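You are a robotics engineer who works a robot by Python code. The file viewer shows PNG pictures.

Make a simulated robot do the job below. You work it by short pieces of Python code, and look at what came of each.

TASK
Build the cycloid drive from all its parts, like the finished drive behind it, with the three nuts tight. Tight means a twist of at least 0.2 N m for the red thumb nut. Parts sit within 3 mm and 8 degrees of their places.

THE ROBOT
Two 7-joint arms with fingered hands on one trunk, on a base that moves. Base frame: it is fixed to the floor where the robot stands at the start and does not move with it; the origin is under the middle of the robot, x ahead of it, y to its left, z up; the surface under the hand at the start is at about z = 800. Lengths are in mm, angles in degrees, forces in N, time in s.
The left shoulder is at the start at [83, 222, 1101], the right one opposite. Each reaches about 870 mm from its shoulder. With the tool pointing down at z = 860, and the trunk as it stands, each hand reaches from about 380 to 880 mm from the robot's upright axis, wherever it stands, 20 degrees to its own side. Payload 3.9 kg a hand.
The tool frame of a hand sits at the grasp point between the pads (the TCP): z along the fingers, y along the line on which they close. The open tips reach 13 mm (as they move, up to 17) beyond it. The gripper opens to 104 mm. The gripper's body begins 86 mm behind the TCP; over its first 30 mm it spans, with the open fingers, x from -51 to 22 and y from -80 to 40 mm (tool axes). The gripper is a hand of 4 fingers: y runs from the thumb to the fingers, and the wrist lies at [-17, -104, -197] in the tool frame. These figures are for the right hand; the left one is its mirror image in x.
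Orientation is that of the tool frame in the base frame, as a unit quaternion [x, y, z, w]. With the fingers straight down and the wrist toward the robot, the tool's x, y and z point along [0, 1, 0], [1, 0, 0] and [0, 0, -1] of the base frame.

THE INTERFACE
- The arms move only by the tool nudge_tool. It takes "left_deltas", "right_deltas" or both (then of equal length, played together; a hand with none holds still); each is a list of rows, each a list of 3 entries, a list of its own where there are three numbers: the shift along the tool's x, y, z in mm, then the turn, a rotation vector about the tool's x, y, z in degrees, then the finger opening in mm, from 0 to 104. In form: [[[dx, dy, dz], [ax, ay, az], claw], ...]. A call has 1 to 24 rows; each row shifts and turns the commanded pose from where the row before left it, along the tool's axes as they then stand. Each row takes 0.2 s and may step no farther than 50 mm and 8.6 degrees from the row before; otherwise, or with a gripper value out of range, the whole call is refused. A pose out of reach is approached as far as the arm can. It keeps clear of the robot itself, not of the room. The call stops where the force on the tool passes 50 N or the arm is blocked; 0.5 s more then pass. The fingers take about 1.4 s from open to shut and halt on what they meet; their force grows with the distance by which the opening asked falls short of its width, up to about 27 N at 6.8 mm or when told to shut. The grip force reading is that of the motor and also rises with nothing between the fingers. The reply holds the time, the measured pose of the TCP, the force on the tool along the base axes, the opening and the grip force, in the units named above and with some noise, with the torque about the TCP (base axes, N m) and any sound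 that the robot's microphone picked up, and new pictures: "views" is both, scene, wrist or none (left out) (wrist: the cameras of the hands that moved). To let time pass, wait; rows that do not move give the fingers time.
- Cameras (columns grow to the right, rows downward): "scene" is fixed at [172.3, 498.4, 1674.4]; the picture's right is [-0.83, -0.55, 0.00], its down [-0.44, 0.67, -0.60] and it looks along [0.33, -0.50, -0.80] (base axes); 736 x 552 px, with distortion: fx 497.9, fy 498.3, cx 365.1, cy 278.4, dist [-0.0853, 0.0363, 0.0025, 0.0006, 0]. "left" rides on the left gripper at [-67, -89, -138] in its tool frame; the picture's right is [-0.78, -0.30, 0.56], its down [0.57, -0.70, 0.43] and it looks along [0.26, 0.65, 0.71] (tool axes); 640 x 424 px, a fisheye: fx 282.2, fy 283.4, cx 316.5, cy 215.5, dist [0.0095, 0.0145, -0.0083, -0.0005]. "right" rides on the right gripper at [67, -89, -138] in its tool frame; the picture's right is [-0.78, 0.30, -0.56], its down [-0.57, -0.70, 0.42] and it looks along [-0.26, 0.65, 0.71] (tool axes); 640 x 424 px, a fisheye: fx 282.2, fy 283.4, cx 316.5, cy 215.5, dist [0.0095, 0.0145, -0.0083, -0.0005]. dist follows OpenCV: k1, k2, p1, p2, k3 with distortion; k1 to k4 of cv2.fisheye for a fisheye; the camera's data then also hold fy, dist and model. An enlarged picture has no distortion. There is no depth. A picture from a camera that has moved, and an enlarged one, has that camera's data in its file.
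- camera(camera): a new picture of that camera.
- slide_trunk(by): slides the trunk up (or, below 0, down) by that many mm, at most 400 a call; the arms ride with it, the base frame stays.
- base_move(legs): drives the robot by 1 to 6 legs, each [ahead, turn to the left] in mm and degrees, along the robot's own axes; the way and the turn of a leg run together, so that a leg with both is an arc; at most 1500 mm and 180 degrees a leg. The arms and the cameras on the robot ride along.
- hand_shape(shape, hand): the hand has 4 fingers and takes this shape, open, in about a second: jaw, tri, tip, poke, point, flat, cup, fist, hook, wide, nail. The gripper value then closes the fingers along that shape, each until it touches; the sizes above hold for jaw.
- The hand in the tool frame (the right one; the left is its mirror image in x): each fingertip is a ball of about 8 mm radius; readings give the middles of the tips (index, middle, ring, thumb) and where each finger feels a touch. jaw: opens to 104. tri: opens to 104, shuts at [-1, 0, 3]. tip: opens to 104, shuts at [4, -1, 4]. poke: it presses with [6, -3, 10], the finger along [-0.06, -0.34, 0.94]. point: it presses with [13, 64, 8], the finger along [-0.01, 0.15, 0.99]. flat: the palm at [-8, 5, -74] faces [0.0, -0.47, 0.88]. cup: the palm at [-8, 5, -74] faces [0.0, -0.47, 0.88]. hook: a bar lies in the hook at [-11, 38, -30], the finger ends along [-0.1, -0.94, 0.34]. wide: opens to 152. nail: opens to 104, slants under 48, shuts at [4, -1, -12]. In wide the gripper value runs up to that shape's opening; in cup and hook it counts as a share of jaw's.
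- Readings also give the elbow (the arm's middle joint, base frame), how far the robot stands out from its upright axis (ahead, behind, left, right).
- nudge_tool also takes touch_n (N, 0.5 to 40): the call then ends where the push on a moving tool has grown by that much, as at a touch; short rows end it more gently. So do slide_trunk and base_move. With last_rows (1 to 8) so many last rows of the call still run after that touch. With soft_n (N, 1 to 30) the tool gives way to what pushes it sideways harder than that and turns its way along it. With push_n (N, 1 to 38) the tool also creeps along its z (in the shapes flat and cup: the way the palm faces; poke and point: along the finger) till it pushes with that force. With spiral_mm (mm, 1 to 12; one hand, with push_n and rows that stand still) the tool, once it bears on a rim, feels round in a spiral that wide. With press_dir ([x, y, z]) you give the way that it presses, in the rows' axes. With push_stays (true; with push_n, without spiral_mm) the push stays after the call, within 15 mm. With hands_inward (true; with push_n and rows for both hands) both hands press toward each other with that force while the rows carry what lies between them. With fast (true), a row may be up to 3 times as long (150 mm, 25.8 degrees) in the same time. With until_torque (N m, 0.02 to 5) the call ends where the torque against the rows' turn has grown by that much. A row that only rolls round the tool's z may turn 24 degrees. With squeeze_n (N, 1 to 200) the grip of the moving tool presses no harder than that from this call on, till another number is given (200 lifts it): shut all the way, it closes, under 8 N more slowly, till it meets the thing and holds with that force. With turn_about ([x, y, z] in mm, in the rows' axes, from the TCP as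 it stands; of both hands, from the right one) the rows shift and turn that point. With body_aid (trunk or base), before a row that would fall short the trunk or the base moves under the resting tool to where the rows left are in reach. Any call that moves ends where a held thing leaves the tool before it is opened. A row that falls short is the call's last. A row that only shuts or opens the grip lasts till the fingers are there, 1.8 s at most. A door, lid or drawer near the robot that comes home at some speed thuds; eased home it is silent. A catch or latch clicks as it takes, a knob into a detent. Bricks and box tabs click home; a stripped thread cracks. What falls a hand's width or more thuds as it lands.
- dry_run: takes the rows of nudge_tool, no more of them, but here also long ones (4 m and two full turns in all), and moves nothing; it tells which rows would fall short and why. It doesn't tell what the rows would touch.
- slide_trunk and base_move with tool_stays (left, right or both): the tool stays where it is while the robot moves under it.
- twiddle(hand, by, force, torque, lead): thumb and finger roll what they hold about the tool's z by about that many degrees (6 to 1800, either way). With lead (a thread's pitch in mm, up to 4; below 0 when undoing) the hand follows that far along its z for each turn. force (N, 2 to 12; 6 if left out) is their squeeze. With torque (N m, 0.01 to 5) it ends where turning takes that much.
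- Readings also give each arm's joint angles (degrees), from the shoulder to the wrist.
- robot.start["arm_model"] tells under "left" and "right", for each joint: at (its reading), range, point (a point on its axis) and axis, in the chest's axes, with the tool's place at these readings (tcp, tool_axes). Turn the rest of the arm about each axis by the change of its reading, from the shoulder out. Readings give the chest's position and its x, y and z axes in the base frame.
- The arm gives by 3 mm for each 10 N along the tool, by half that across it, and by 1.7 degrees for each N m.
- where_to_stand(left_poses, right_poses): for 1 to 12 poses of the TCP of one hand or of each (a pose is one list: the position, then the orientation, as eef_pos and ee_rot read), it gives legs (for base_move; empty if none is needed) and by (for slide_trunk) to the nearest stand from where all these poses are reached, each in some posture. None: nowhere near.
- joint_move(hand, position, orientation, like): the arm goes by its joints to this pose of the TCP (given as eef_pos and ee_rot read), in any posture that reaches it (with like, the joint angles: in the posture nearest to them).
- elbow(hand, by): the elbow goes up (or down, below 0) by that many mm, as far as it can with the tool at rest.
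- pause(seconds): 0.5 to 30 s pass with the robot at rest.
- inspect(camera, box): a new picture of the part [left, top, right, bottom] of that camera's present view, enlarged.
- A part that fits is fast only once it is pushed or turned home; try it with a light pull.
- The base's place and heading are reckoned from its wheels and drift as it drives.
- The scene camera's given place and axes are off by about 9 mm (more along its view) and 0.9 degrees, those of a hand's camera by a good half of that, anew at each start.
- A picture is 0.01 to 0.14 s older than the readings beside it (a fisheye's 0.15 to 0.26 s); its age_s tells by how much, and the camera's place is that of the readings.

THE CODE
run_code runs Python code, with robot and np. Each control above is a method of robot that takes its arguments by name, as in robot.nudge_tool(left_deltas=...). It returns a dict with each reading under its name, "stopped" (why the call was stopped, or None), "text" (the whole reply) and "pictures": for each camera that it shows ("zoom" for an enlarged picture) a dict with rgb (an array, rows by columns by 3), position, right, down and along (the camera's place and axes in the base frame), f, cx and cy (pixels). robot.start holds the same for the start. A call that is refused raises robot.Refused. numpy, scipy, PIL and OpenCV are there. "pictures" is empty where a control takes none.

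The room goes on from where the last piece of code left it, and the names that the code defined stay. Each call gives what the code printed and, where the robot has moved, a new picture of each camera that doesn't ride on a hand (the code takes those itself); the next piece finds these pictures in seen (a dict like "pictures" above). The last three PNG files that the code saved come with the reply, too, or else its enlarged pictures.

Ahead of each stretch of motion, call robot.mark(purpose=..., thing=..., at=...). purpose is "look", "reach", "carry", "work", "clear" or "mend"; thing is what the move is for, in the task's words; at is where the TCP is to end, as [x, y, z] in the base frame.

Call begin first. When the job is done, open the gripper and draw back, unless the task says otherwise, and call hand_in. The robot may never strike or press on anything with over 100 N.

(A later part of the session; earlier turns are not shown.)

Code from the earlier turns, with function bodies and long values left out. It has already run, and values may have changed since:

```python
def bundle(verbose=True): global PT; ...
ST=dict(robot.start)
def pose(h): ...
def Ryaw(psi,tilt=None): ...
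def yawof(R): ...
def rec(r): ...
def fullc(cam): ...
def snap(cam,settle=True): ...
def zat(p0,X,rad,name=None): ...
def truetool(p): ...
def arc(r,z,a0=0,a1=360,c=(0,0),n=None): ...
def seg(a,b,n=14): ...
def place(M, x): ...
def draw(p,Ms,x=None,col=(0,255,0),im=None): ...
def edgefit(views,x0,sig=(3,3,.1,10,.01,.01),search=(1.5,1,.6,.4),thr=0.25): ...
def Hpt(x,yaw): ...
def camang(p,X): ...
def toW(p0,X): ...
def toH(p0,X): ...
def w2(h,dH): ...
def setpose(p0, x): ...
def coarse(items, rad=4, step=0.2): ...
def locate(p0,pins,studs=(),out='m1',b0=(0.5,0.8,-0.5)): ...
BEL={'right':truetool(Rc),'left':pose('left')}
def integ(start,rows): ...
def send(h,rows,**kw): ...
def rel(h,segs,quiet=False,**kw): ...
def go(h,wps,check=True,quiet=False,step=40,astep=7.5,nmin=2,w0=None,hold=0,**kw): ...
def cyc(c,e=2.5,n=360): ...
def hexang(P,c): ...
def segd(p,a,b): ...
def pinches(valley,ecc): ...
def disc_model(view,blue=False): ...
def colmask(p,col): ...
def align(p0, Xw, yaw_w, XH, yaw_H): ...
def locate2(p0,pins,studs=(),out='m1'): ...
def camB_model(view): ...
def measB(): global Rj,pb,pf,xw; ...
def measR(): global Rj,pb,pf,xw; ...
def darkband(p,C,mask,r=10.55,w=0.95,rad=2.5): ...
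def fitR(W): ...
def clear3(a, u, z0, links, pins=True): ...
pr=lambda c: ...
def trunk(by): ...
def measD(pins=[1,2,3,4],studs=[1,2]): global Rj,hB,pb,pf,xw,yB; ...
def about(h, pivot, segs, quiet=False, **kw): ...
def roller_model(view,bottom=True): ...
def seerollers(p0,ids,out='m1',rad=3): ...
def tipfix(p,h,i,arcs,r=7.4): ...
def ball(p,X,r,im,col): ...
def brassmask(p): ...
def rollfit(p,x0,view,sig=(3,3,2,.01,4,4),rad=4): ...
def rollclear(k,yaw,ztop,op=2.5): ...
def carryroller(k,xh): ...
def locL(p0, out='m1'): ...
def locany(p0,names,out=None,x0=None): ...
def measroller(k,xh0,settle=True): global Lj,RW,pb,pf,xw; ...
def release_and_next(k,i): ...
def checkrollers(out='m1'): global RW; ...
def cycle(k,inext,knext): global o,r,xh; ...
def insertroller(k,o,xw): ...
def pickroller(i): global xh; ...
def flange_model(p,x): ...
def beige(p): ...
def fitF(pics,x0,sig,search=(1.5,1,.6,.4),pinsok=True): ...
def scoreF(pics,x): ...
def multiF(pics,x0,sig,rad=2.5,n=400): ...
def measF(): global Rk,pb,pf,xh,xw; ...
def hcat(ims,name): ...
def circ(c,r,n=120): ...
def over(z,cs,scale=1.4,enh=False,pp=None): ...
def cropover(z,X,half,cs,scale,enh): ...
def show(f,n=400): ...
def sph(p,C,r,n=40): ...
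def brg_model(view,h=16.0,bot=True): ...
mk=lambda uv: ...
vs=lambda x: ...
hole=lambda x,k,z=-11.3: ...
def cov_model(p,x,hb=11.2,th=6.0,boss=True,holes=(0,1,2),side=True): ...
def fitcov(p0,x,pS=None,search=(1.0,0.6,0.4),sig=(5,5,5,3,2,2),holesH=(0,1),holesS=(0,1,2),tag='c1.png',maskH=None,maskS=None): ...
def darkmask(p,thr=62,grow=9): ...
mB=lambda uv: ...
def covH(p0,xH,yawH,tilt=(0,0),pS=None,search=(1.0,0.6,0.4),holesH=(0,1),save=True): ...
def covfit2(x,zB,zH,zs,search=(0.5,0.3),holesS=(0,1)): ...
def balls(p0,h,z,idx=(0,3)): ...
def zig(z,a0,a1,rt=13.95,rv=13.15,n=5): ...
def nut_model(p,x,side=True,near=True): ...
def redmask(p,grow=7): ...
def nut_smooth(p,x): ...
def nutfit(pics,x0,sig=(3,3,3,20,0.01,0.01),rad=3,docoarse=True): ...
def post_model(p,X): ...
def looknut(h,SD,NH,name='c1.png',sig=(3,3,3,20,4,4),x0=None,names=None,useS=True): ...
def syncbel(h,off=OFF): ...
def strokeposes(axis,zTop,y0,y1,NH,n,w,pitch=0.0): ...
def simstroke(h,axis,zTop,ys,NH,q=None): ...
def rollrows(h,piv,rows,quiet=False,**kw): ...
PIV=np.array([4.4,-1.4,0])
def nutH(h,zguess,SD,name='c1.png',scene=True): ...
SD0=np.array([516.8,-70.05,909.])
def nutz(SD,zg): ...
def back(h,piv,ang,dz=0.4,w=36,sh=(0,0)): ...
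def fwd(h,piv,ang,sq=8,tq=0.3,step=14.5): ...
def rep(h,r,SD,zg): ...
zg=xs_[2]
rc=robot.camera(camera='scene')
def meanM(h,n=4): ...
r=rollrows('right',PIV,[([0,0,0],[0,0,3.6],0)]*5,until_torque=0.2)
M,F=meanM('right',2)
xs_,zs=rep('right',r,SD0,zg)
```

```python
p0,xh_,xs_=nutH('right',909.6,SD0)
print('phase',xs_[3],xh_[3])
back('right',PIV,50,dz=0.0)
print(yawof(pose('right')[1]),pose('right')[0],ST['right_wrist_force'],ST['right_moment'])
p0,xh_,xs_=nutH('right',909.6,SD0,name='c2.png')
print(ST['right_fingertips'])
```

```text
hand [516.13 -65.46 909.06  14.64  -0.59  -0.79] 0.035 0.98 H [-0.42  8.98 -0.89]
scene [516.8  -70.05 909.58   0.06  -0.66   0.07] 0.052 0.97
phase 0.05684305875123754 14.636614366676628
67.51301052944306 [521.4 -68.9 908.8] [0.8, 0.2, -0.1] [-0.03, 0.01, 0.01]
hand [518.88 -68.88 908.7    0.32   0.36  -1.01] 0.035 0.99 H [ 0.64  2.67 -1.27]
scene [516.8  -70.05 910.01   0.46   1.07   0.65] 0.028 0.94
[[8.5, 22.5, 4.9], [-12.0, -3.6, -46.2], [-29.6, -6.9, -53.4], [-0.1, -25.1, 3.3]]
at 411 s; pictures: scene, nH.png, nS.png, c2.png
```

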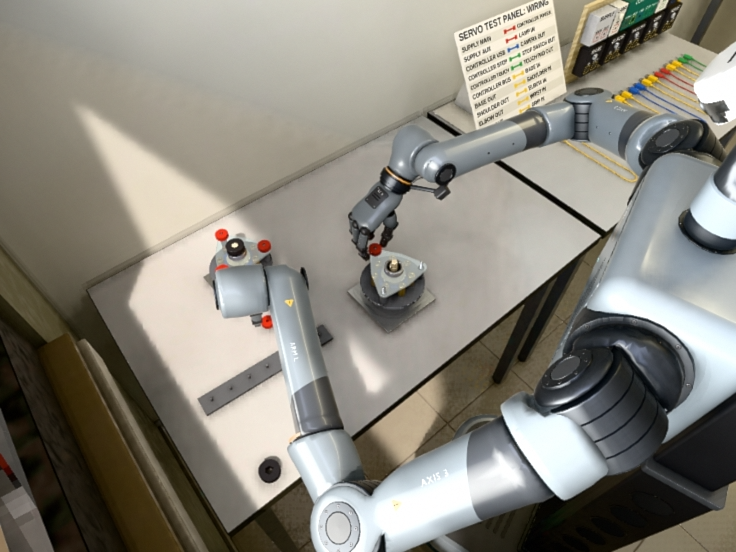

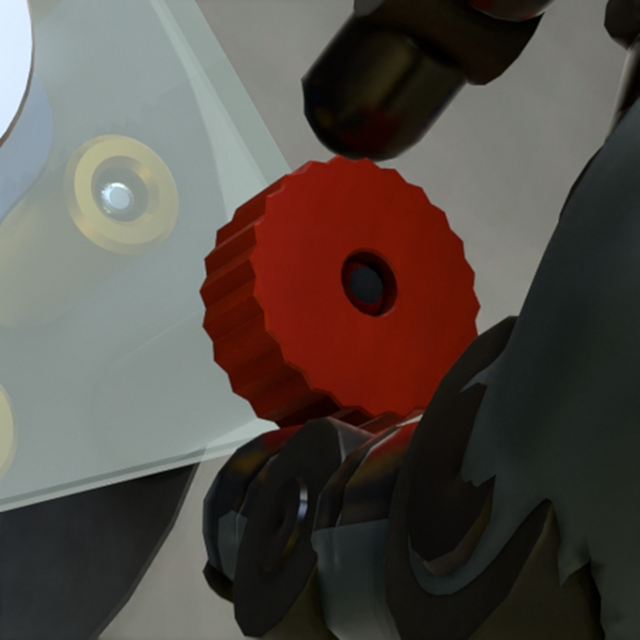

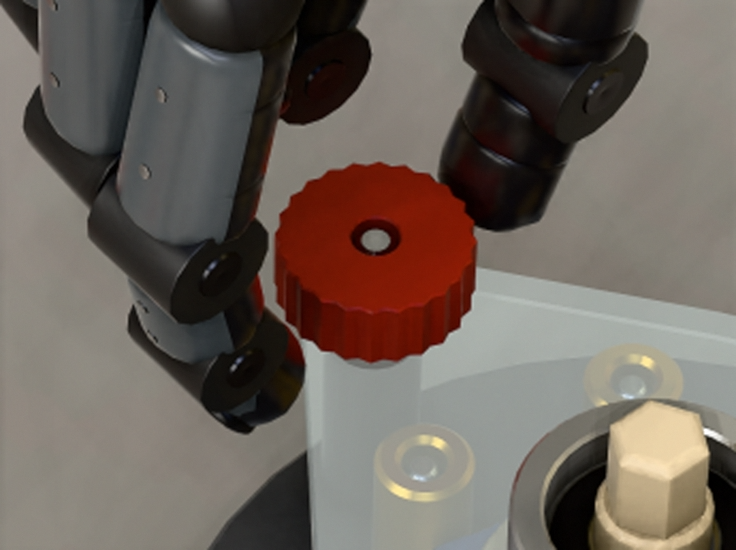

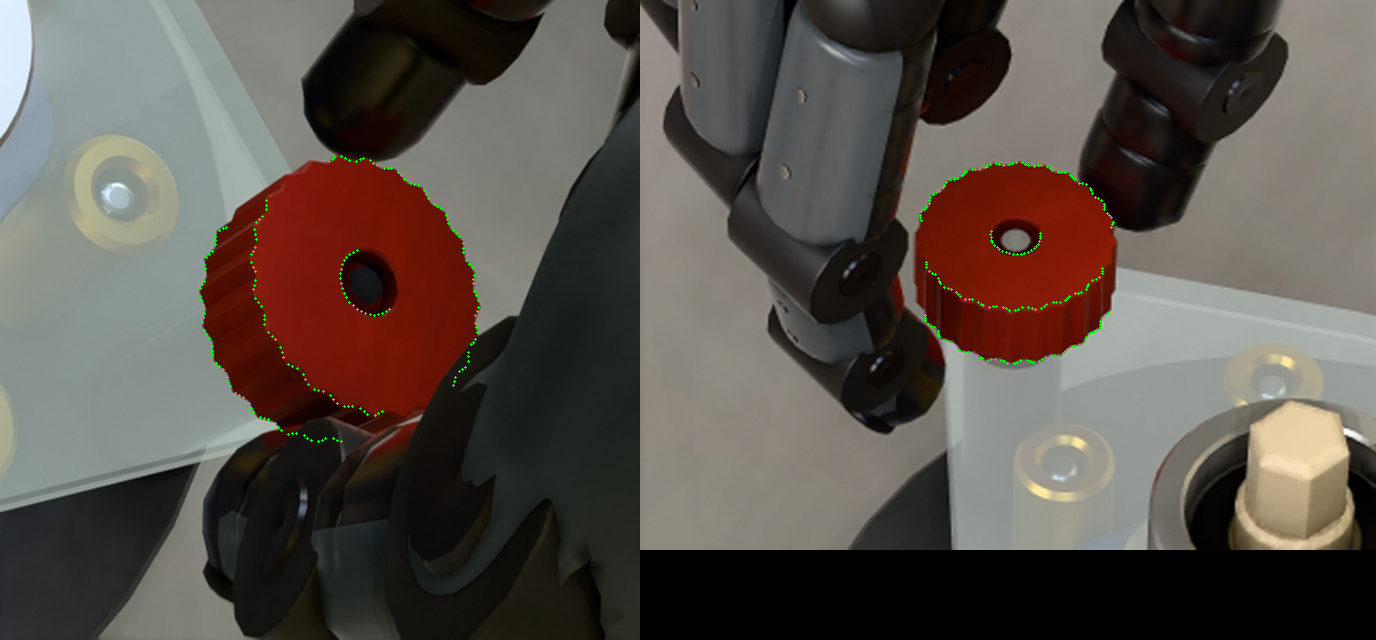

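```python
def torqAxis(h,piv):
    F=np.array(ST[h+'_wrist_force']); M=np.array(ST[h+'_moment']); rr=-pose(h)[1].apply(piv)/1000
    return (M+np.cross(rr,F))[2]
def phase(SD,zg):
    pS=fullc('scene'); zs=zat(pS,np.r_[SD[:2],zg-8],32,None)
    xs_,e,fr=nutfit([zs],np.r_[SD[:2],zg,0,0,0],sig=(0.3,0.3,0.01,20,0.3,0.3),docoarse=False)
    return xs_,fr,zs
PIV2=np.array([2.5,-1.4,0])
r=rollrows('right',PIV2,[([0,0,0],[0,0,0],0)]*2,squeeze_n=24,quiet=True)
def st(h,piv,SD,zg=909.6):
    xs_,fr,zs=phase(SD,zg)
    print('yaw %.1f'%yawof(pose(h)[1]),'T %.3f'%torqAxis(h,piv),'F',ST[h+'_wrist_force'],'gf',ST[h+'_grasp_force'],'phase %.1f'%(xs_[3]%15),xs_[:2].round(2),fr,'touch',[t for t in ST[h+'_touch'] if t],ST['stopped'])
    return zs
zs=st('right',PIV2,SD0)
for i,a in enumerate([8,5,5,5,5]):
    r=rollrows('right',PIV2,[([0,0,0],[0,0,a/2],0)]*2,quiet=True)
    zs=st('right',PIV2,SD0)
    if torqAxis('right',PIV2)>0.32 or np.linalg.norm(ST['right_wrist_force'])>9: break
hcat([zs['rgb']],'c1.png')
```

```text
yaw 67.4 T -0.107 F [-2.2, 0.7, 0.0] gf 23.2 phase 0.8 [516.79 -70.05] 0.98 touch [[8.1, 11.9, 3.7], [0.0, -13.9, 2.3]] None
yaw 59.5 T 0.022 F [-3.5, 0.7, -0.8] gf 23.8 phase 0.2 [516.83 -70.02] 0.98 touch [[6.9, 11.3, 3.1], [-2.0, -13.8, 2.5]] None
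yaw 54.8 T 0.170 F [-4.8, 0.6, 0.4] gf 23.8 phase 14.9 [516.82 -70.06] 0.99 touch [[7.0, 11.4, 3.1], [-2.6, -14.7, 2.0]] None
yaw 50.1 T 0.250 F [-4.9, 0.8, -0.4] gf 23.9 phase 14.4 [516.83 -70.05] 1.0 touch [[6.7, 11.0, 3.6], [-2.7, -14.0, 2.1]] None
yaw 45.4 T 0.360 F [-4.3, 1.0, 0.2] gf 23.7 phase 13.9 [516.83 -70.01] 0.95 touch [[6.0, 10.4, 2.4], [-1.4, -15.3, 1.5]] None
at 416 s; pictures: scene, c1.png
```

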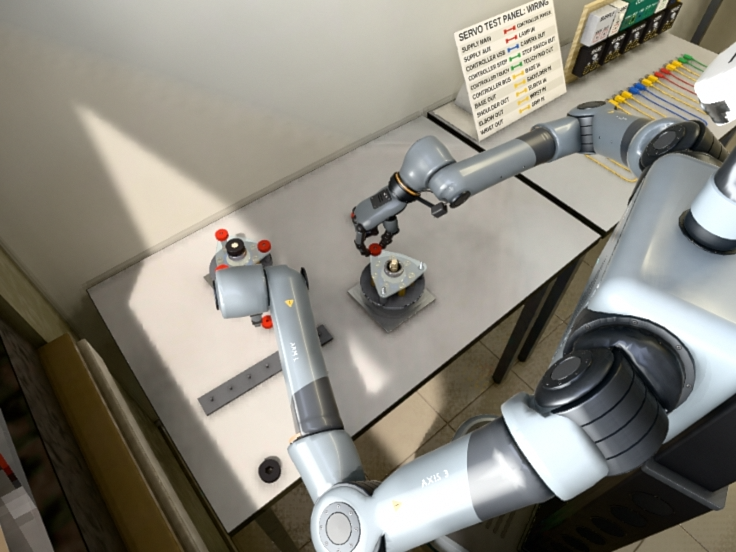

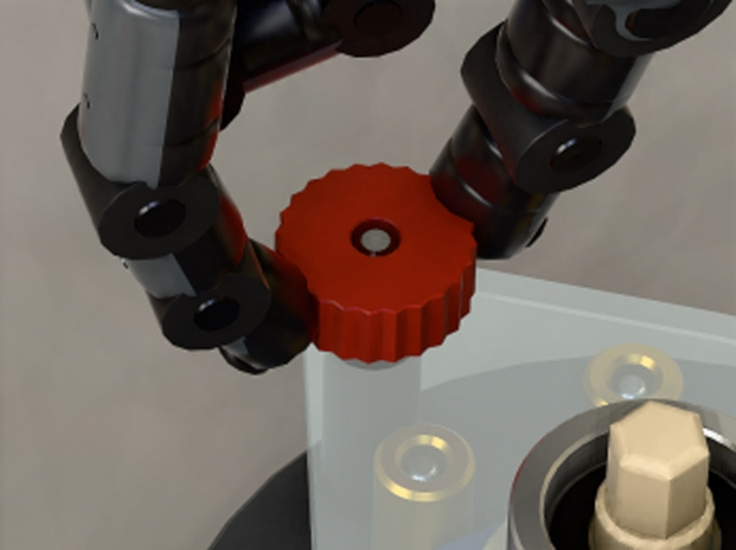

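```python
BEL['right']=(np.r_[SD0[:2],909.6]-Hpt(np.array([0.0,3.1,-0.3]),yawof(pose('right')[1])),pose('right')[1])
robot.mark(purpose='clear',thing='red thumb nut',at=[float(v) for v in (BEL['right'][0]+[0,0,30]).round(1)])
r=rel('right',[([0,0,0],0,38,1),([0,0,28],0,42,2)])
N=PT['nutA'].copy(); yawN=50
robot.mark(purpose='reach',thing='red thumb nut',at=[float(v) for v in (N+[0,0,-0.3]).round(1)])
NH=np.array([0.8,4.7,0])
tgt=N+[0,0,26]-Hpt(NH,yawN)
r=go('right',[([590,-135,915],48,44),(tgt,yawN,44)],w0=42)
def hovernut(h,N,off):
    p0=snap(h)
    setpose(p0,(BEL[h][0]+pose(h)[0]-off)/2)
    x0=np.r_[N,0,0,0]
    zb=zat(p0,N+[0,0,-3],38,'nH')
    pS=fullc('scene'); zs=zat(pS,N+[0,0,5],38,'nS')
    xs,e,fr=nutfit([zs],x0,sig=(3,3,0.01,20,0.01,0.01)); print('scene',xs,e,fr)
    xn,e,fr=nutfit([zb],x0,sig=(5,5,5,20,0.01,0.01),rad=5); print('hand',xn,e,fr,'H',toH(p0,xn[:3]))
    dd=xs[:3]-xn[:3]
    print('tool',truetool(p0)[0]+dd,'reading',pose(h)[0])
    hcat([draw(zb,nut_model(zb,xn),xn),draw(zs,[b+dd for b in balls(p0,h,zs)],None,im=draw(zs,nut_model(zs,xs),xs))],'c1.png')
    return p0,xs,xn
p0,xs,xn=hovernut('right',N,np.array([2.0,1.5,-1.0]))
SD1=PT['stud1'].copy()
q=simstroke('right',SD1,912,list(range(50,211,20)),NH)
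q=simstroke('right',SD1,912,list(range(190,-30,-20)),NH,q)
```

```text
t=417.8 right pos [520.4 -71.6 937.3] yaw 44.82 z-axis [-0.23  0.34] w 40.4 gf 0.1 F [0.3, -0.1, -0.6] M [-0.04, 0.0, 0.0] stop: None
   tips [[8.8, 27.6, 5.2], [-10.8, -3.4, -45.5], [-29.6, -6.8, -54.0], [-0.6, -29.3, 1.2]] q [38.5, 57.6, -52.1, 123.9, 50.2, -58.5, 25.6] chest 1225.2
    {"right joints allow a turn about the tool's z of": [80.0, -200.0]}
   belief [519.01 -72.23 937.9 ] 45.44
t=419.7 right pos [ 658.3 -213.2  837.8] yaw 48.93 z-axis [0. 0.] w 43.2 gf 0.1 F [0.1, 0.0, 0.3] M [0.0, -0.01, -0.05] stop: None
   tips [[9.9, 29.7, 4.0], [-10.8, -3.4, -45.5], [-29.6, -6.8, -54.0], [0.0, -30.3, 3.7]] q [43.7, 50.6, -50.8, 80.0, 80.5, -47.2, -23.4] chest 1224.7
    {"right joints allow a turn about the tool's z of": [160.0, -50.0]}
   belief [ 657.96 -211.8   840.85] 50.00
scene [ 654.91 -207.99  814.84    5.12    0.      0.  ] 0.029 1.0
hand [ 655.63 -206.86  815.04    5.61   -0.     -0.  ] 0.041 1.0 H [  3.94   5.21 -24.77]
tool [ 656.26 -214.34  839.63] reading [ 658.  -213.1  837.8]
50 [ 22.  68. -49. 140.  42. -54.  25.] 0.0 3.9 [ 170. -477. 1116.]
70 [ 31.  71. -52. 136.  67. -49.  -3.] 0.0 7.8 [ 194. -479. 1149.]
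90 [ 40.  70. -54. 130.  89. -53. -31.] 0.0 14.3 [ 221. -469. 1159.]
110 [ 45.  64. -54. 122. 101. -65. -54.] 0.0 22.0 [ 248. -450. 1153.]
130 [ 49.  58. -56. 115. 107. -77. -71.] 0.0 29.2 [ 276. -425. 1147.]
150 [ 55.  52. -60. 109. 110. -88. -86.] 0.0 27.0 [ 302. -399. 1151.]
170 [  63.   48.  -67.  106.  112.  -95. -101.] 0.0 20.1 [ 327. -373. 1169.]
190 [  72.   45.  -77.  104.  114.  -98. -117.] 0.0 16.8 [ 348. -347. 1198.]
210 [  81.   42.  -87.  106.  113.  -99. -131.] 0.0 15.9 [ 362. -322. 1230.]
190 [  78.   46.  -84.  104.  118.  -94. -119.] 0.0 21.4 [ 354. -341. 1225.]
170 [  75.   50.  -80.  105.  120.  -86. -105.] 0.0 28.6 [ 340. -367. 1218.]
150 [ 71.  56. -78. 109. 121. -77. -91.] 0.0 35.4 [ 321. -395. 1216.]
130 [ 69.  63. -77. 114. 119. -65. -77.] 0.0 29.6 [ 298. -422. 1221.]
110 [ 68.  70. -79. 122. 114. -51. -58.] 0.0 22.1 [ 274. -445. 1233.]
90 [ 69.  76. -85. 130.  99. -37. -32.] 0.0 13.7 [ 252. -461. 1248.]
70 [ 65.  80. -89. 137.  66. -30.   7.] 0.0 6.9 [ 231. -474. 1244.]
50 [ 50.  80. -81. 141.  38. -39.  42.] 0.0 3.4 [ 212. -483. 1211.]
30 [ 41.  75. -75. 143.  22. -55.  65.] 0.0 1.3 [ 207. -480. 1174.]
10 [ 33.  65. -69. 143.  14. -76.  79.] 0.0 1.2 [ 207. -461. 1118.]
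-10 [ 30.  53. -67. 140.   9. -96.  92.] 0.0 3.9 [ 214. -427. 1069.]
at 420 s; pictures: scene, nH.png, nS.png, c1.png
```

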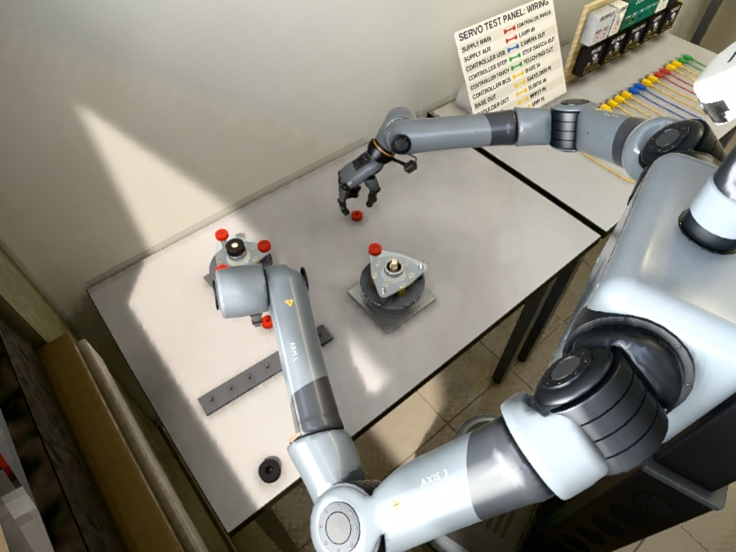

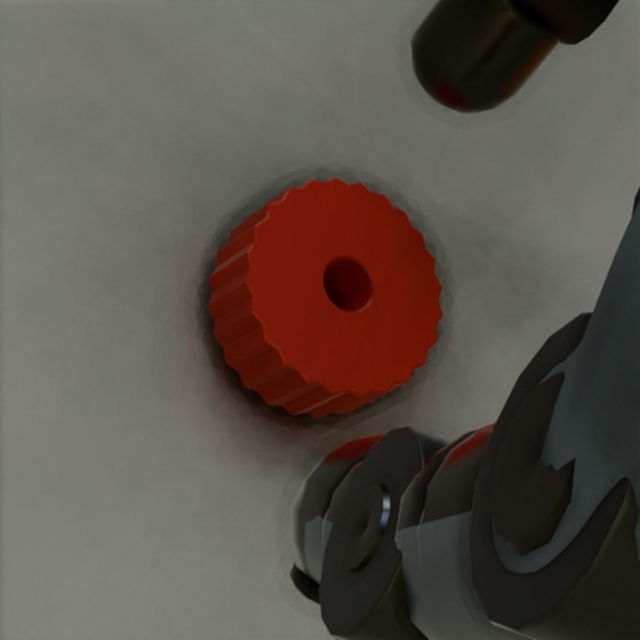

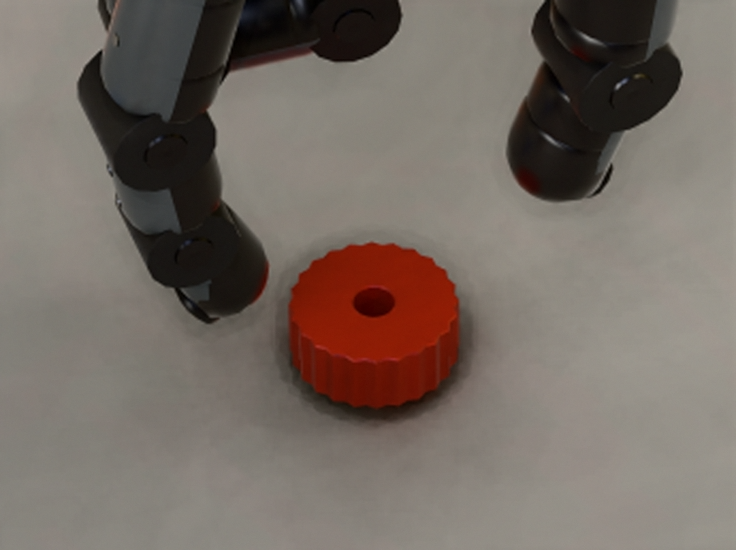

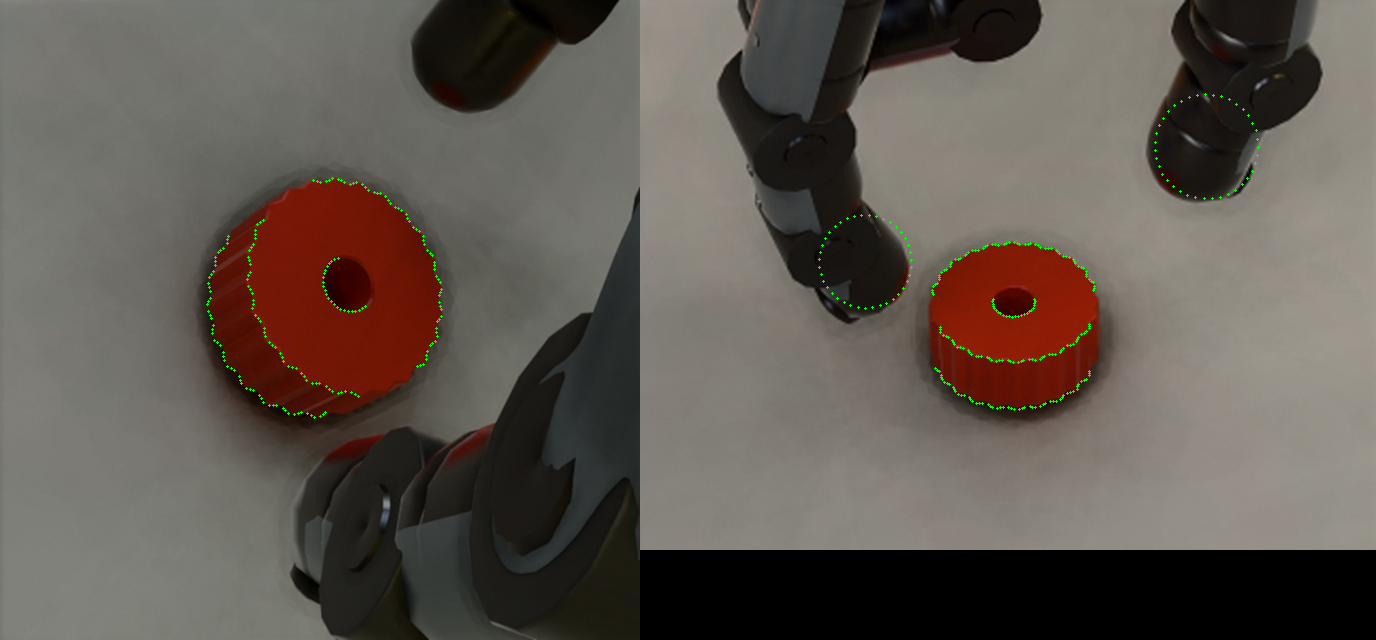

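```python
BEL['right']=(truetool(p0)[0]+xs[:3]-xn[:3],Ryaw(49.2))
d=Hpt(np.array([2.9,0.3,0]),49)
r=rel('right',[(d+[0,0,-14],0,41,2),([0,0,-10.9],0,38,2)],touch_n=3)
r=rel('right',[([0,0,0],0,0,2)],squeeze_n=6)
p0=snap('right'); setpose(p0,BEL['right'][0])
zb=zat(p0,N+[0,0,-3],32,'nH')
xn,e,fr=nutfit([zb],xs,sig=(5,5,5,20,2,2)); NHm=toH(p0,xn[:3]); print('hand',xn,e,fr,NHm,ST['right_touch'])
ok=np.linalg.norm(NHm-[0.5,5,-0.5])<3 and ST['right_touch'][0] and ST['right_touch'][3]
def carrylook(h,SD,NH,names):
    p0=snap(h)
    if h=='right': locany(p0,names,out='m1')
    else: locany(p0,names,out='m1')
    Xn=toW(p0,NH)[0]
    zb=zat(p0,Xn+[0,0,-10],34,'nH')
    pS=fullc('scene'); zs=zat(pS,Xn+[0,0,-12],32,'nS')
    xn,e,fr=nutfit([zb,zs],np.r_[Xn,0,0,0],sig=(3,3,3,20,4,4)); print('both',xn,e,fr,toH(p0,xn[:3]))
    bot=place(np.array([[0,0,-15.2]]),xn)[0]; print('to stud',SD-bot)
    hcat([draw(z,post_model(z,SD),np.r_[SD,0,0,0],col=(255,255,0),im=draw(z,nut_model(z,xn),xn)) for z in (zb,zs)],'c1.png')
    return p0,xn,bot,zb,zs
def post_model(p,X):
    v=camang(p,X); s=np.array([-np.sin(np.radians(v)),np.cos(np.radians(v)),0])
    return [arc(6.5,-20,v-115,v+115,n=50), seg(s*2.95+[0,0,-12],s*2.95+[0,0,-3],10), seg(-s*2.95+[0,0,-12],-s*2.95+[0,0,-3],10)]
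if ok:
    NH=NHm+[-0.5,0.3,0.8]; yawP=72
    robot.mark(purpose='carry',thing='red thumb nut',at=[float(v) for v in (SD1+[0,0,4.5]).round(1)])
    tgt=SD1+[0,0,15.2+4]-Hpt(NH,yawP)
    P0=BEL['right'][0]
    r=go('right',[(P0+[-2,0,22],50,0),([560,-185,905],58,0),([455,-130,938],68,0),(tgt,yawP,0)],step=30,w0=0)
    p0,xn,bot,zb,zs=carrylook('right',SD1,NH,['pin3','pin4','pin2','stud2'])
```

```text
t=421.6 right pos [ 660.6 -211.1  813.2] yaw 48.93 z-axis [-0.04 -0.11] w 39.1 gf 0.0 F [0.1, -0.5, -0.2] M [0.01, 0.03, 0.0] stop: None
   tips [[8.4, 25.4, 3.3], [-10.7, -3.8, -44.5], [-29.6, -6.8, -54.0], [-0.1, -28.7, 2.8]] q [43.3, 47.7, -51.5, 76.0, 80.2, -45.5, -25.7] chest 1224.7
    {"right joints allow a turn about the tool's z of": [150.0, -40.0]}
   belief [ 657.94 -211.95  814.73] 49.20
t=423.3 right pos [ 660.7 -211.3  813.6] yaw 48.93 z-axis [-0.04 -0.11] w 23.1 gf 6.0 F [-0.3, 0.3, 0.1] M [-0.01, 0.02, -0.01] stop: None
   tips [[7.7, 17.8, 3.7], [-11.2, -2.5, -52.7], [-30.0, -7.8, -60.0], [-0.1, -20.1, 2.7]] q [43.3, 47.8, -51.5, 76.1, 80.1, -45.5, -25.6] chest 1224.7
    {'left_mean force': [-0.11, -0.05, -0.09], 'right_mean force': [-0.15, 0.09, 0.04], 'right_touch': [[7.8, 12.3, 4.4], None, None, [1.4, -14.4, 2.8]], "right joints allow a turn about the tool's z of": [150.0, -40.0]}
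   belief [ 657.94 -211.95  814.73] 49.20
hand [ 654.78 -207.54  813.57    8.79   -1.3    -0.93] 0.034 0.98 [ 1.27  5.28 -1.15] [[8.9, 13.4, 4.7], None, None, [1.2, -13.3, 3.0]]
t=426.6 right pos [427.4 -91.  928.7] yaw 71.94 z-axis [0.02 0.11] w 23.7 gf 6.4 F [-0.1, -0.6, -0.3] M [0.01, -0.01, -0.03] stop: None
   tips [[7.7, 17.8, 3.7], [-11.1, -3.5, -57.1], [-30.0, -4.6, -63.5], [0.6, -20.7, 2.9]] q [32.5, 71.0, -49.6, 136.0, 71.1, -51.1, -5.5] chest 1226.0
    {'right_touch': [[7.6, 12.9, 4.5], None, None, [1.4, -13.9, 3.3]], "right joints allow a turn about the tool's z of": [100.0, -190.0]}
   belief [423.86 -94.11 928.51] 72.00
right located by ['r3', 'r4', 'r2', 'stud2'] cost 1.2 [426.84 -92.39 929.7 ]
both [420.72 -90.2  930.23  13.    -0.85  -0.35] 0.062 0.89 [0.17 6.5  0.54]
to stud [-2.02 -1.23 -6.07]
at 427 s; pictures: scene, nH.png, nS.png, c1.png
```

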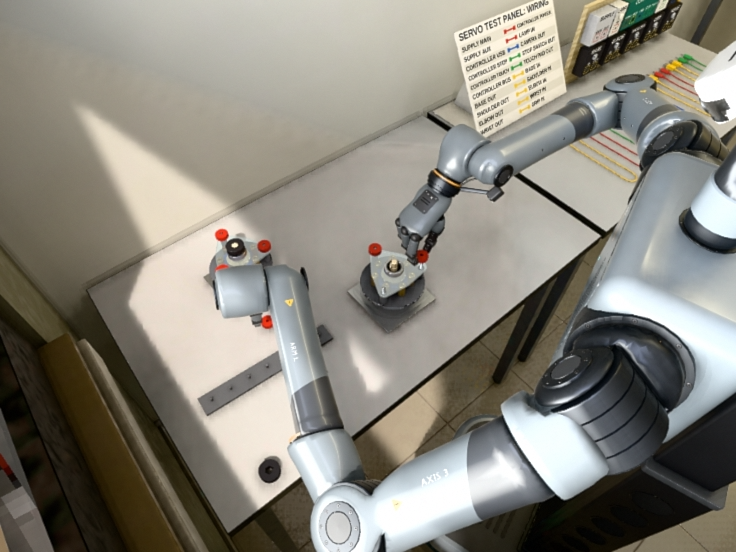

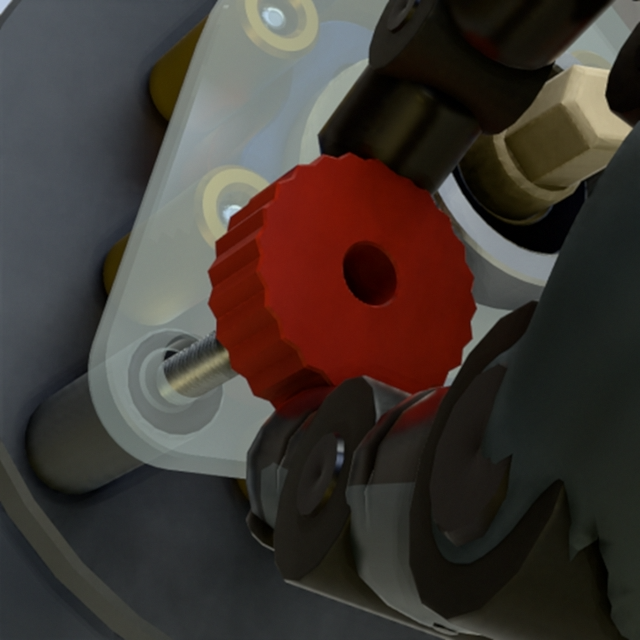

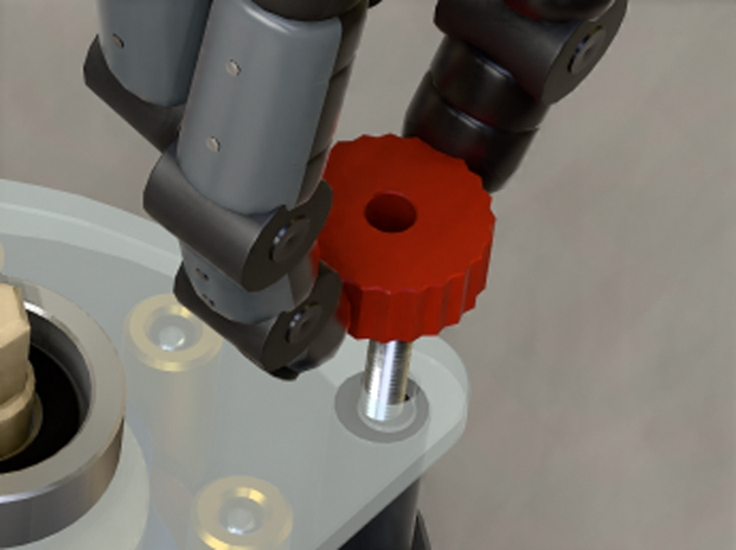

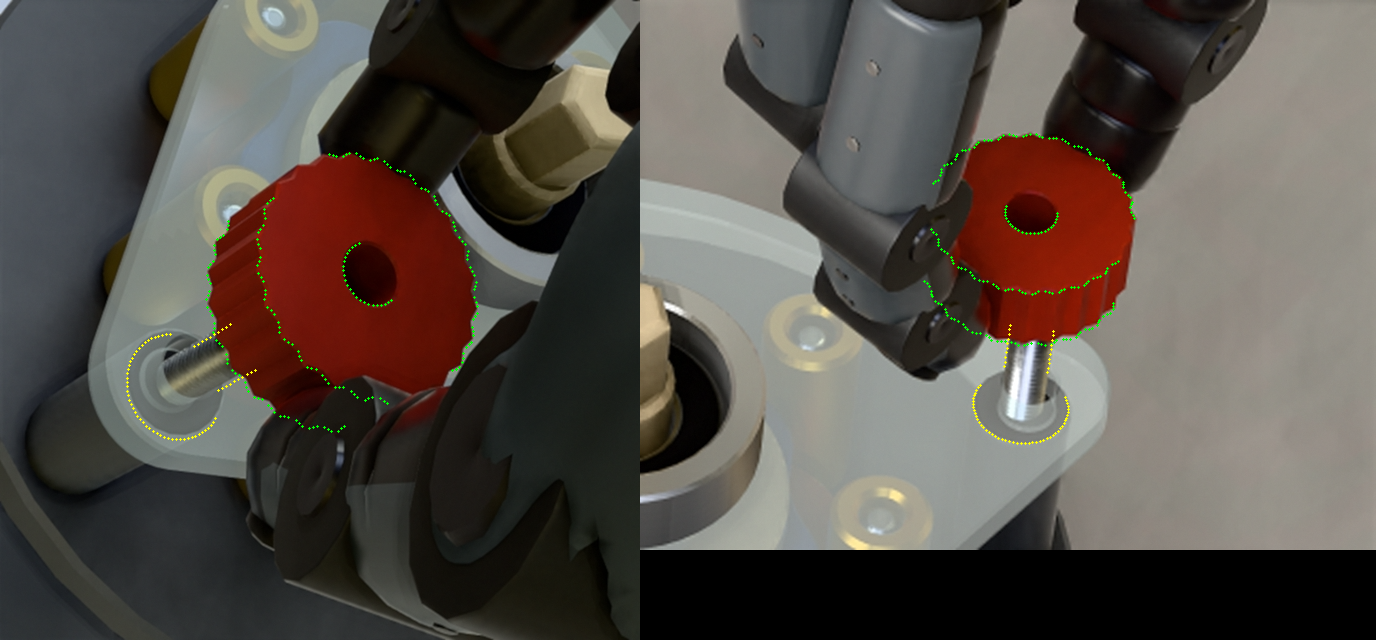

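```python
def refine_on_post(p0,zb,zs,SD,xn):
    xp,e,fr=edgefit([(zb,post_model(zb,SD))],np.r_[SD,0,0,0],sig=(2,2,0.01,0.01,0.01,0.01),search=(0.9,0.5,0.3),thr=0.15)
    xq,e2,fr2=edgefit([(zs,post_model(zs,SD))],np.r_[SD,0,0,0],sig=(2,2,0.01,0.01,0.01,0.01),search=(0.6,0.4,0.3),thr=0.15)
    print('post hand',xp[:3]-SD,e,fr,'scene',xq[:3]-SD,e2,fr2)
    setpose(p0,truetool(p0)[0]+(xq[:3]-xp[:3]))
    xn,e,fr=nutfit([zb,zs],xn,sig=(3,3,3,20,4,4)); print('both',xn,e,fr,toH(p0,xn[:3]))
    bot=place(np.array([[0,0,-15.2]]),xn)[0]; print('to stud',xq[:3]-bot)
    return xn,bot,xq[:3]
xn,bot,SDq=refine_on_post(p0,zb,zs,SD1,xn)
BEL['right']=(truetool(p0)[0],BEL['right'][1])
NH=toH(p0,xn[:3])
d=SDq-bot
r=about('right',bot,[([d[0],d[1],-3.0],[-xn[4],-xn[5],0],0,2),([0,0,d[2]+3-11.5],[0,0,0],0,9)],touch_n=2.5)
p0,xn,zb,zs=looknut('right',SD1,NH,names=['pin3','pin4','pin2','stud2'])
```

```text
post hand [ 0.02  0.55 -0.  ] 0.029 0.93 scene [-0.05 -0.14  0.  ] 0.009 1.0
both [420.9  -90.61 929.75  13.95  -0.52  -0.85] 0.049 0.92 [0.52 6.36 0.05]
to stud [-2.38 -1.05 -5.59]
t=429.8 right pos [425.5 -93.1 912.5] yaw 71.94 z-axis [-0.77  0.24] w 23.7 gf 6.0 F [2.3, 1.0, -1.0] M [0.06, -0.01, -0.03] stop: stopped in row 11 (right hand): the force on the tool changed by as much as was asked; the commanded pose now lies on the row's line, as far along as the tool got
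   tips [[7.5, 19.1, 3.7], [-11.1, -3.5, -57.1], [-30.0, -4.6, -63.5], [-0.3, -19.2, 1.6]] q [31.0, 70.5, -50.7, 135.0, 70.2, -49.9, -6.5] chest 1225.9
    {'right_touch': [[8.3, 12.3, 4.6], None, None, [1.2, -12.4, 2.0]], "right joints allow a turn about the tool's z of": [100.0, -190.0], 'stopped in row 11 (right hand)': "the force on the tool changed by as much as was asked; the commanded pose now lies on the row's line, as far along as the tool got"}
right located by ['r3', 'r4', 'r2', 'stud2'] cost 0.2 [423.93 -94.14 913.71]
nut [418.61 -91.51 913.99   1.93  -0.34  -0.32] 0.034 0.88 H [0.84 5.88 0.21] bottom-stud [ -0.1    0.06 -10.18]
force [2.41, 1.47, -1.46] touch [[8.7, 12.7, 3.8], None, None, [0.5, -12.3, 1.8]] pos [425.5 -93.1 912.5]
at 430 s; pictures: scene, nH.png, nS.png, c1.png
```

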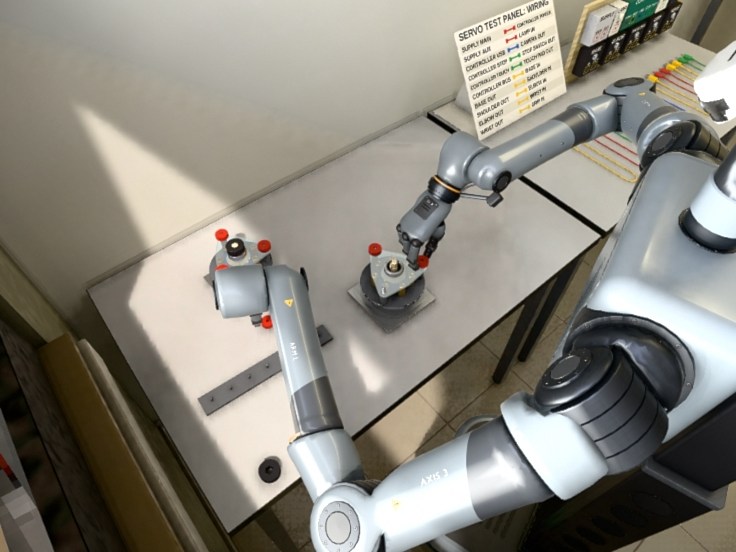

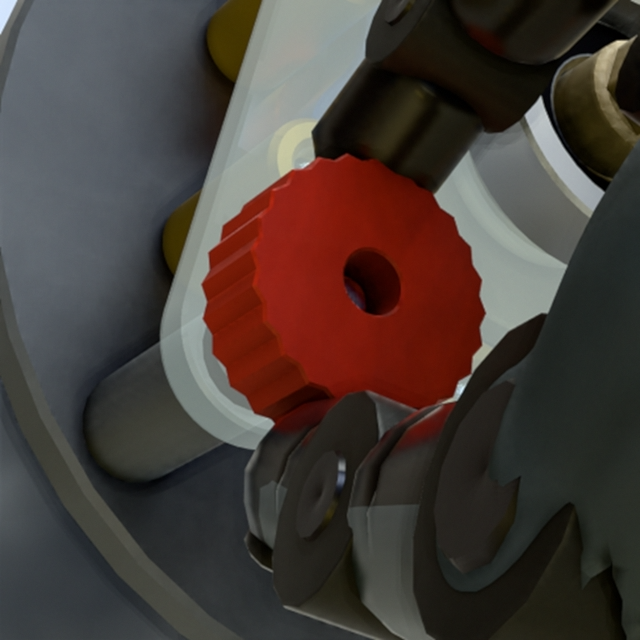

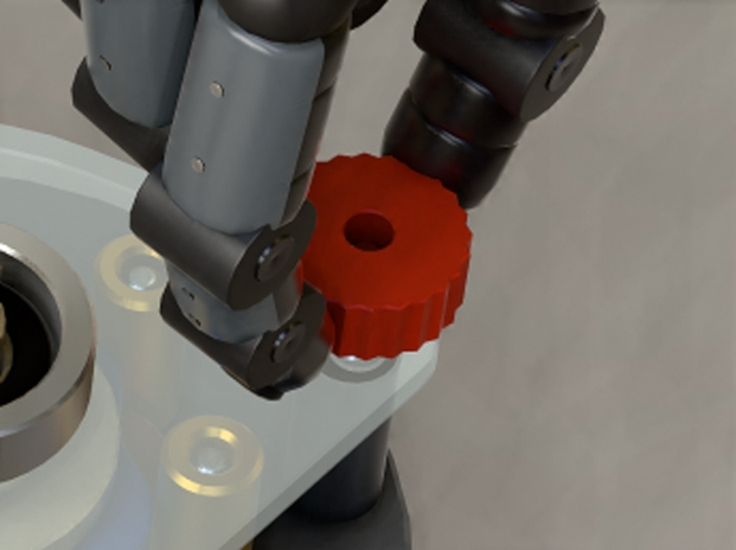

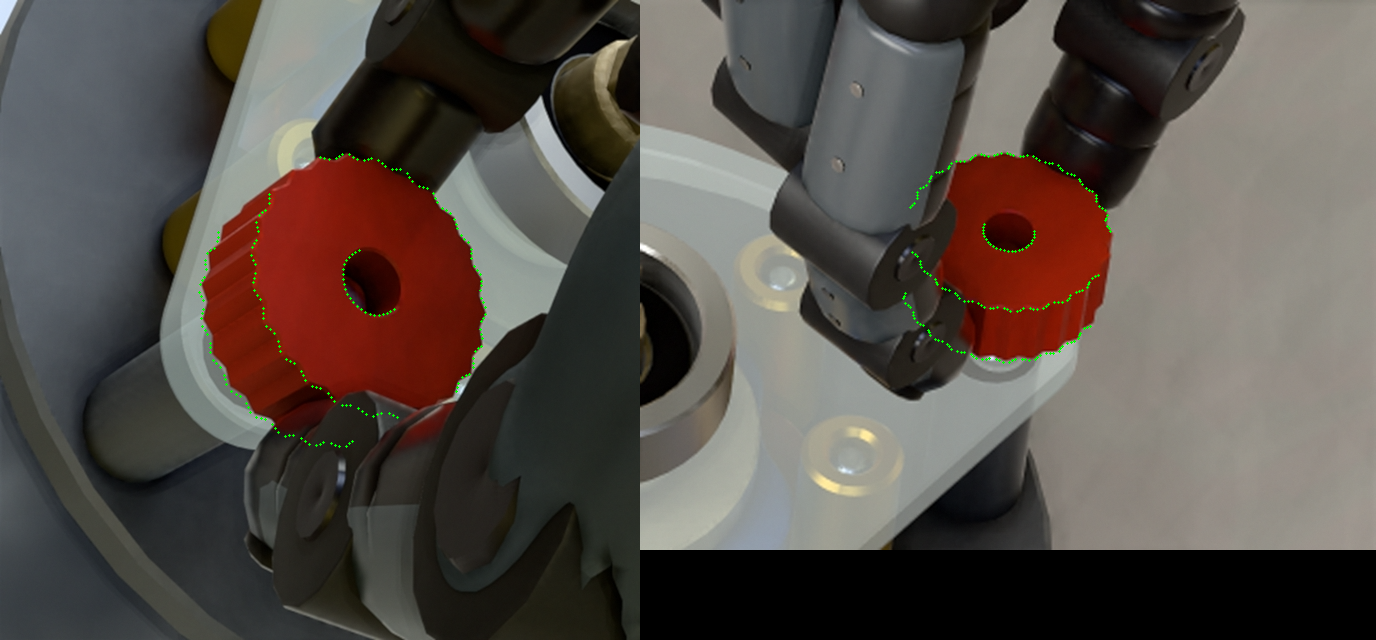

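```python
SD1=np.array([418.65,-91.6,909.])
robot.mark(purpose='work',thing='red thumb nut',at=[float(v) for v in np.r_[SD1[:2],909.5].round(1)])
PIV=np.array([4.6,-0.9,0])
R_=pose('right')[1]; sh=R_.inv().apply([0.6,0.4,-0.4])
fix=np.degrees((R_.inv()*Ryaw(yawof(R_))).as_rotvec())
r=rollrows('right',PIV,[(sh,[fix[0]*0.6,fix[1]*0.6,5],0),([0,0,0],[0,0,11],0),([0,0,0],[0,0,11],0)],squeeze_n=8,until_torque=0.3)
xs_,zs=rep('right',r,SD1,913.9)
PIV=np.array([4.0,-1.2,0])
back('right',PIV,150,dz=0.1,sh=(0.6,0))
print(yawof(pose('right')[1]),pose('right')[0],ST['right_wrist_force'],ST['right_joint angles'])
p0,xh_,_=nutH('right',913.9,SD1,scene=False)
```

```text
t=431.4 right pos [423.3 -94.5 914. ] yaw 44.82 z-axis [-0.29  0.49] w 23.5 gf 5.0 F [0.5, -0.6, -1.4] M [0.01, -0.01, 0.02] stop: None
   tips [[7.8, 18.8, 3.2], [-11.1, -3.5, -57.1], [-30.0, -4.6, -63.5], [-0.4, -18.7, 2.7]] q [20.9, 66.9, -49.8, 140.3, 37.8, -55.9, 31.1] chest 1226.0
    {'right_touch': [[7.3, 12.8, 4.0], None, None, [0.7, -13.1, 2.0]], "right joints allow a turn about the tool's z of": [70.0, -220.0]}
t 431.4 yaw 44.8 pos [423.3 -94.5 914. ] F [0.5, -0.6, -1.4] M [0.01, -0.01, 0.02] gf 5.0 nut z 913.80 0.96 stop None []
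-165.04539489788485 [417.8 -90.3 913.2] [-0.7, 0.2, -0.4] [68.6, 43.9, -73.5, 104.7, 110.1, -103.3, -119.2]
hand [417.4  -91.55 911.61   7.81  -0.93   0.18] 0.042 0.96 H [ 0.81  0.55 -1.67]
at 436 s; pictures: scene, nH.png, c1.png
```

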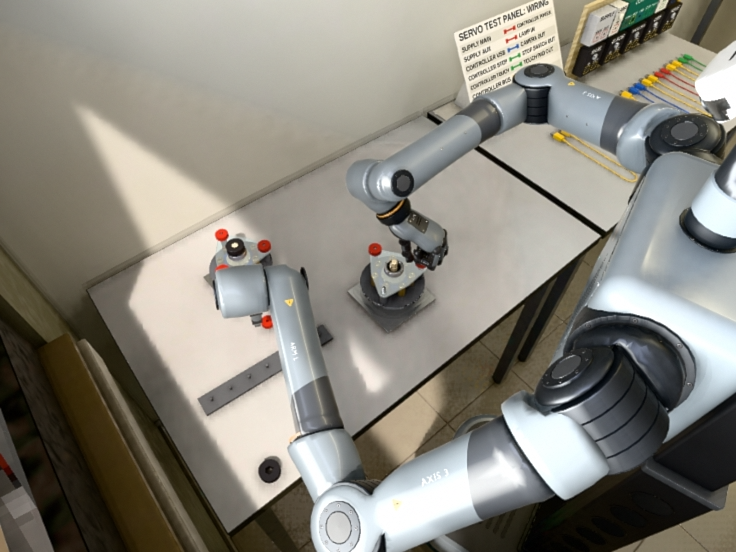

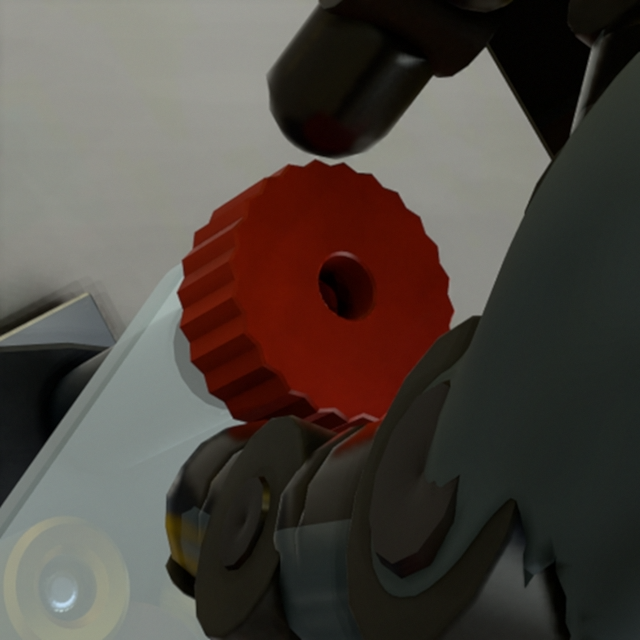

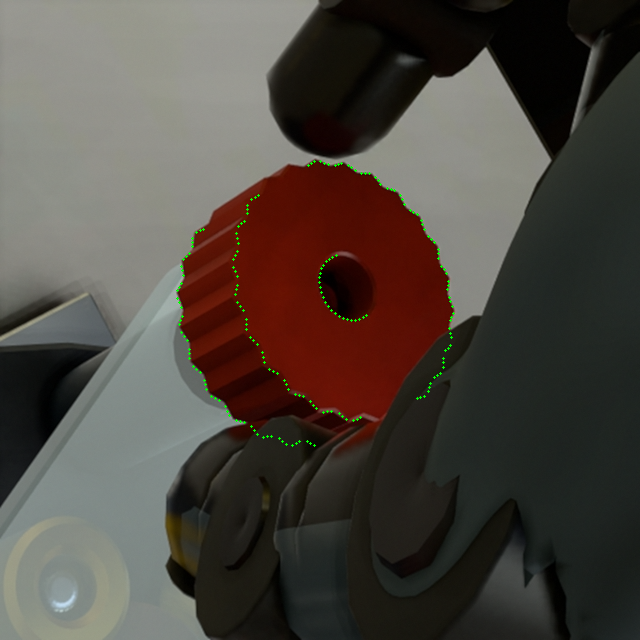

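```python
PIV=np.array([4.9,-0.75,0])
def fwd(h,piv,ang,sq=8,tq=0.3,step=14.5,pre=None):
    n=int(np.ceil(abs(ang)/step))
    rows=([(pre,[0,0,0],32)] if pre is not None else [])+[([0,0,0],[0,0,0],0)]+[([0,0,0],[0,0,ang/n],0)]*n
    return rollrows(h,piv,rows,quiet=True,squeeze_n=sq,until_torque=tq)
zg=913.8
r=fwd('right',PIV,150,pre=[-3.2,0,0.6],step=15)
xs_,zs=rep('right',r,SD1,zg-0.4); zg=xs_[2]; print([t for t in ST['right_touch'] if t])
for i in range(4):
    if r['stopped'] or np.linalg.norm(ST['right_wrist_force'])>7: break
    back('right',PIV,150,dz=0.42)
    print('   back F',ST['right_wrist_force'])
    r=fwd('right',PIV,150,step=15)
    xs_,zs=rep('right',r,SD1,zg-0.4); zg=xs_[2]; print([t for t in ST['right_touch'] if t])
hcat([draw(zs,nut_model(zs,xs_),xs_)],'c1.png')
```

```text
t 439.3 yaw 45.2 pos [421.8 -93.7 911.8] F [-1.0, 0.6, -1.1] M [0.07, 0.03, 0.0] gf 8.1 nut z 913.58 0.95 stop None []
[[7.4, 12.2, 3.8], [1.0, -13.4, 1.6]]
   back F [0.0, 0.4, -1.2]
t 446.6 yaw 45.1 pos [423.6 -93.2 912.8] F [-0.8, 0.6, -0.4] M [-0.02, 0.0, 0.03] gf 8.2 nut z 913.03 0.95 stop None []
[[7.0, 12.3, 4.0], [0.5, -13.9, 4.0]]
   back F [-0.2, -0.7, -0.5]
t 453.9 yaw 45.1 pos [423.1 -92.5 912.5] F [1.3, 1.3, 0.0] M [0.06, -0.01, 0.03] gf 7.7 nut z 912.61 0.97 stop None []
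[[6.0, 12.4, 4.2], [2.0, -14.5, 3.0]]
   back F [0.4, -0.4, 0.0]
t 461.1 yaw 44.7 pos [423.3 -95.  912.3] F [1.9, -1.5, -0.4] M [-0.01, -0.04, 0.03] gf 8.4 nut z 912.22 0.94 stop None []
[[7.1, 12.5, 4.4], [2.5, -13.8, 1.8]]
   back F [-1.2, 0.1, -0.2]
t 468.3 yaw 45.1 pos [424.1 -93.  911. ] F [0.3, -0.9, -0.1] M [0.0, 0.0, 0.02] gf 7.8 nut z 912.07 0.94 stop None []
[[6.9, 11.9, 3.7], [-0.6, -14.0, 2.7]]
at 468 s; pictures: scene, c1.png
```

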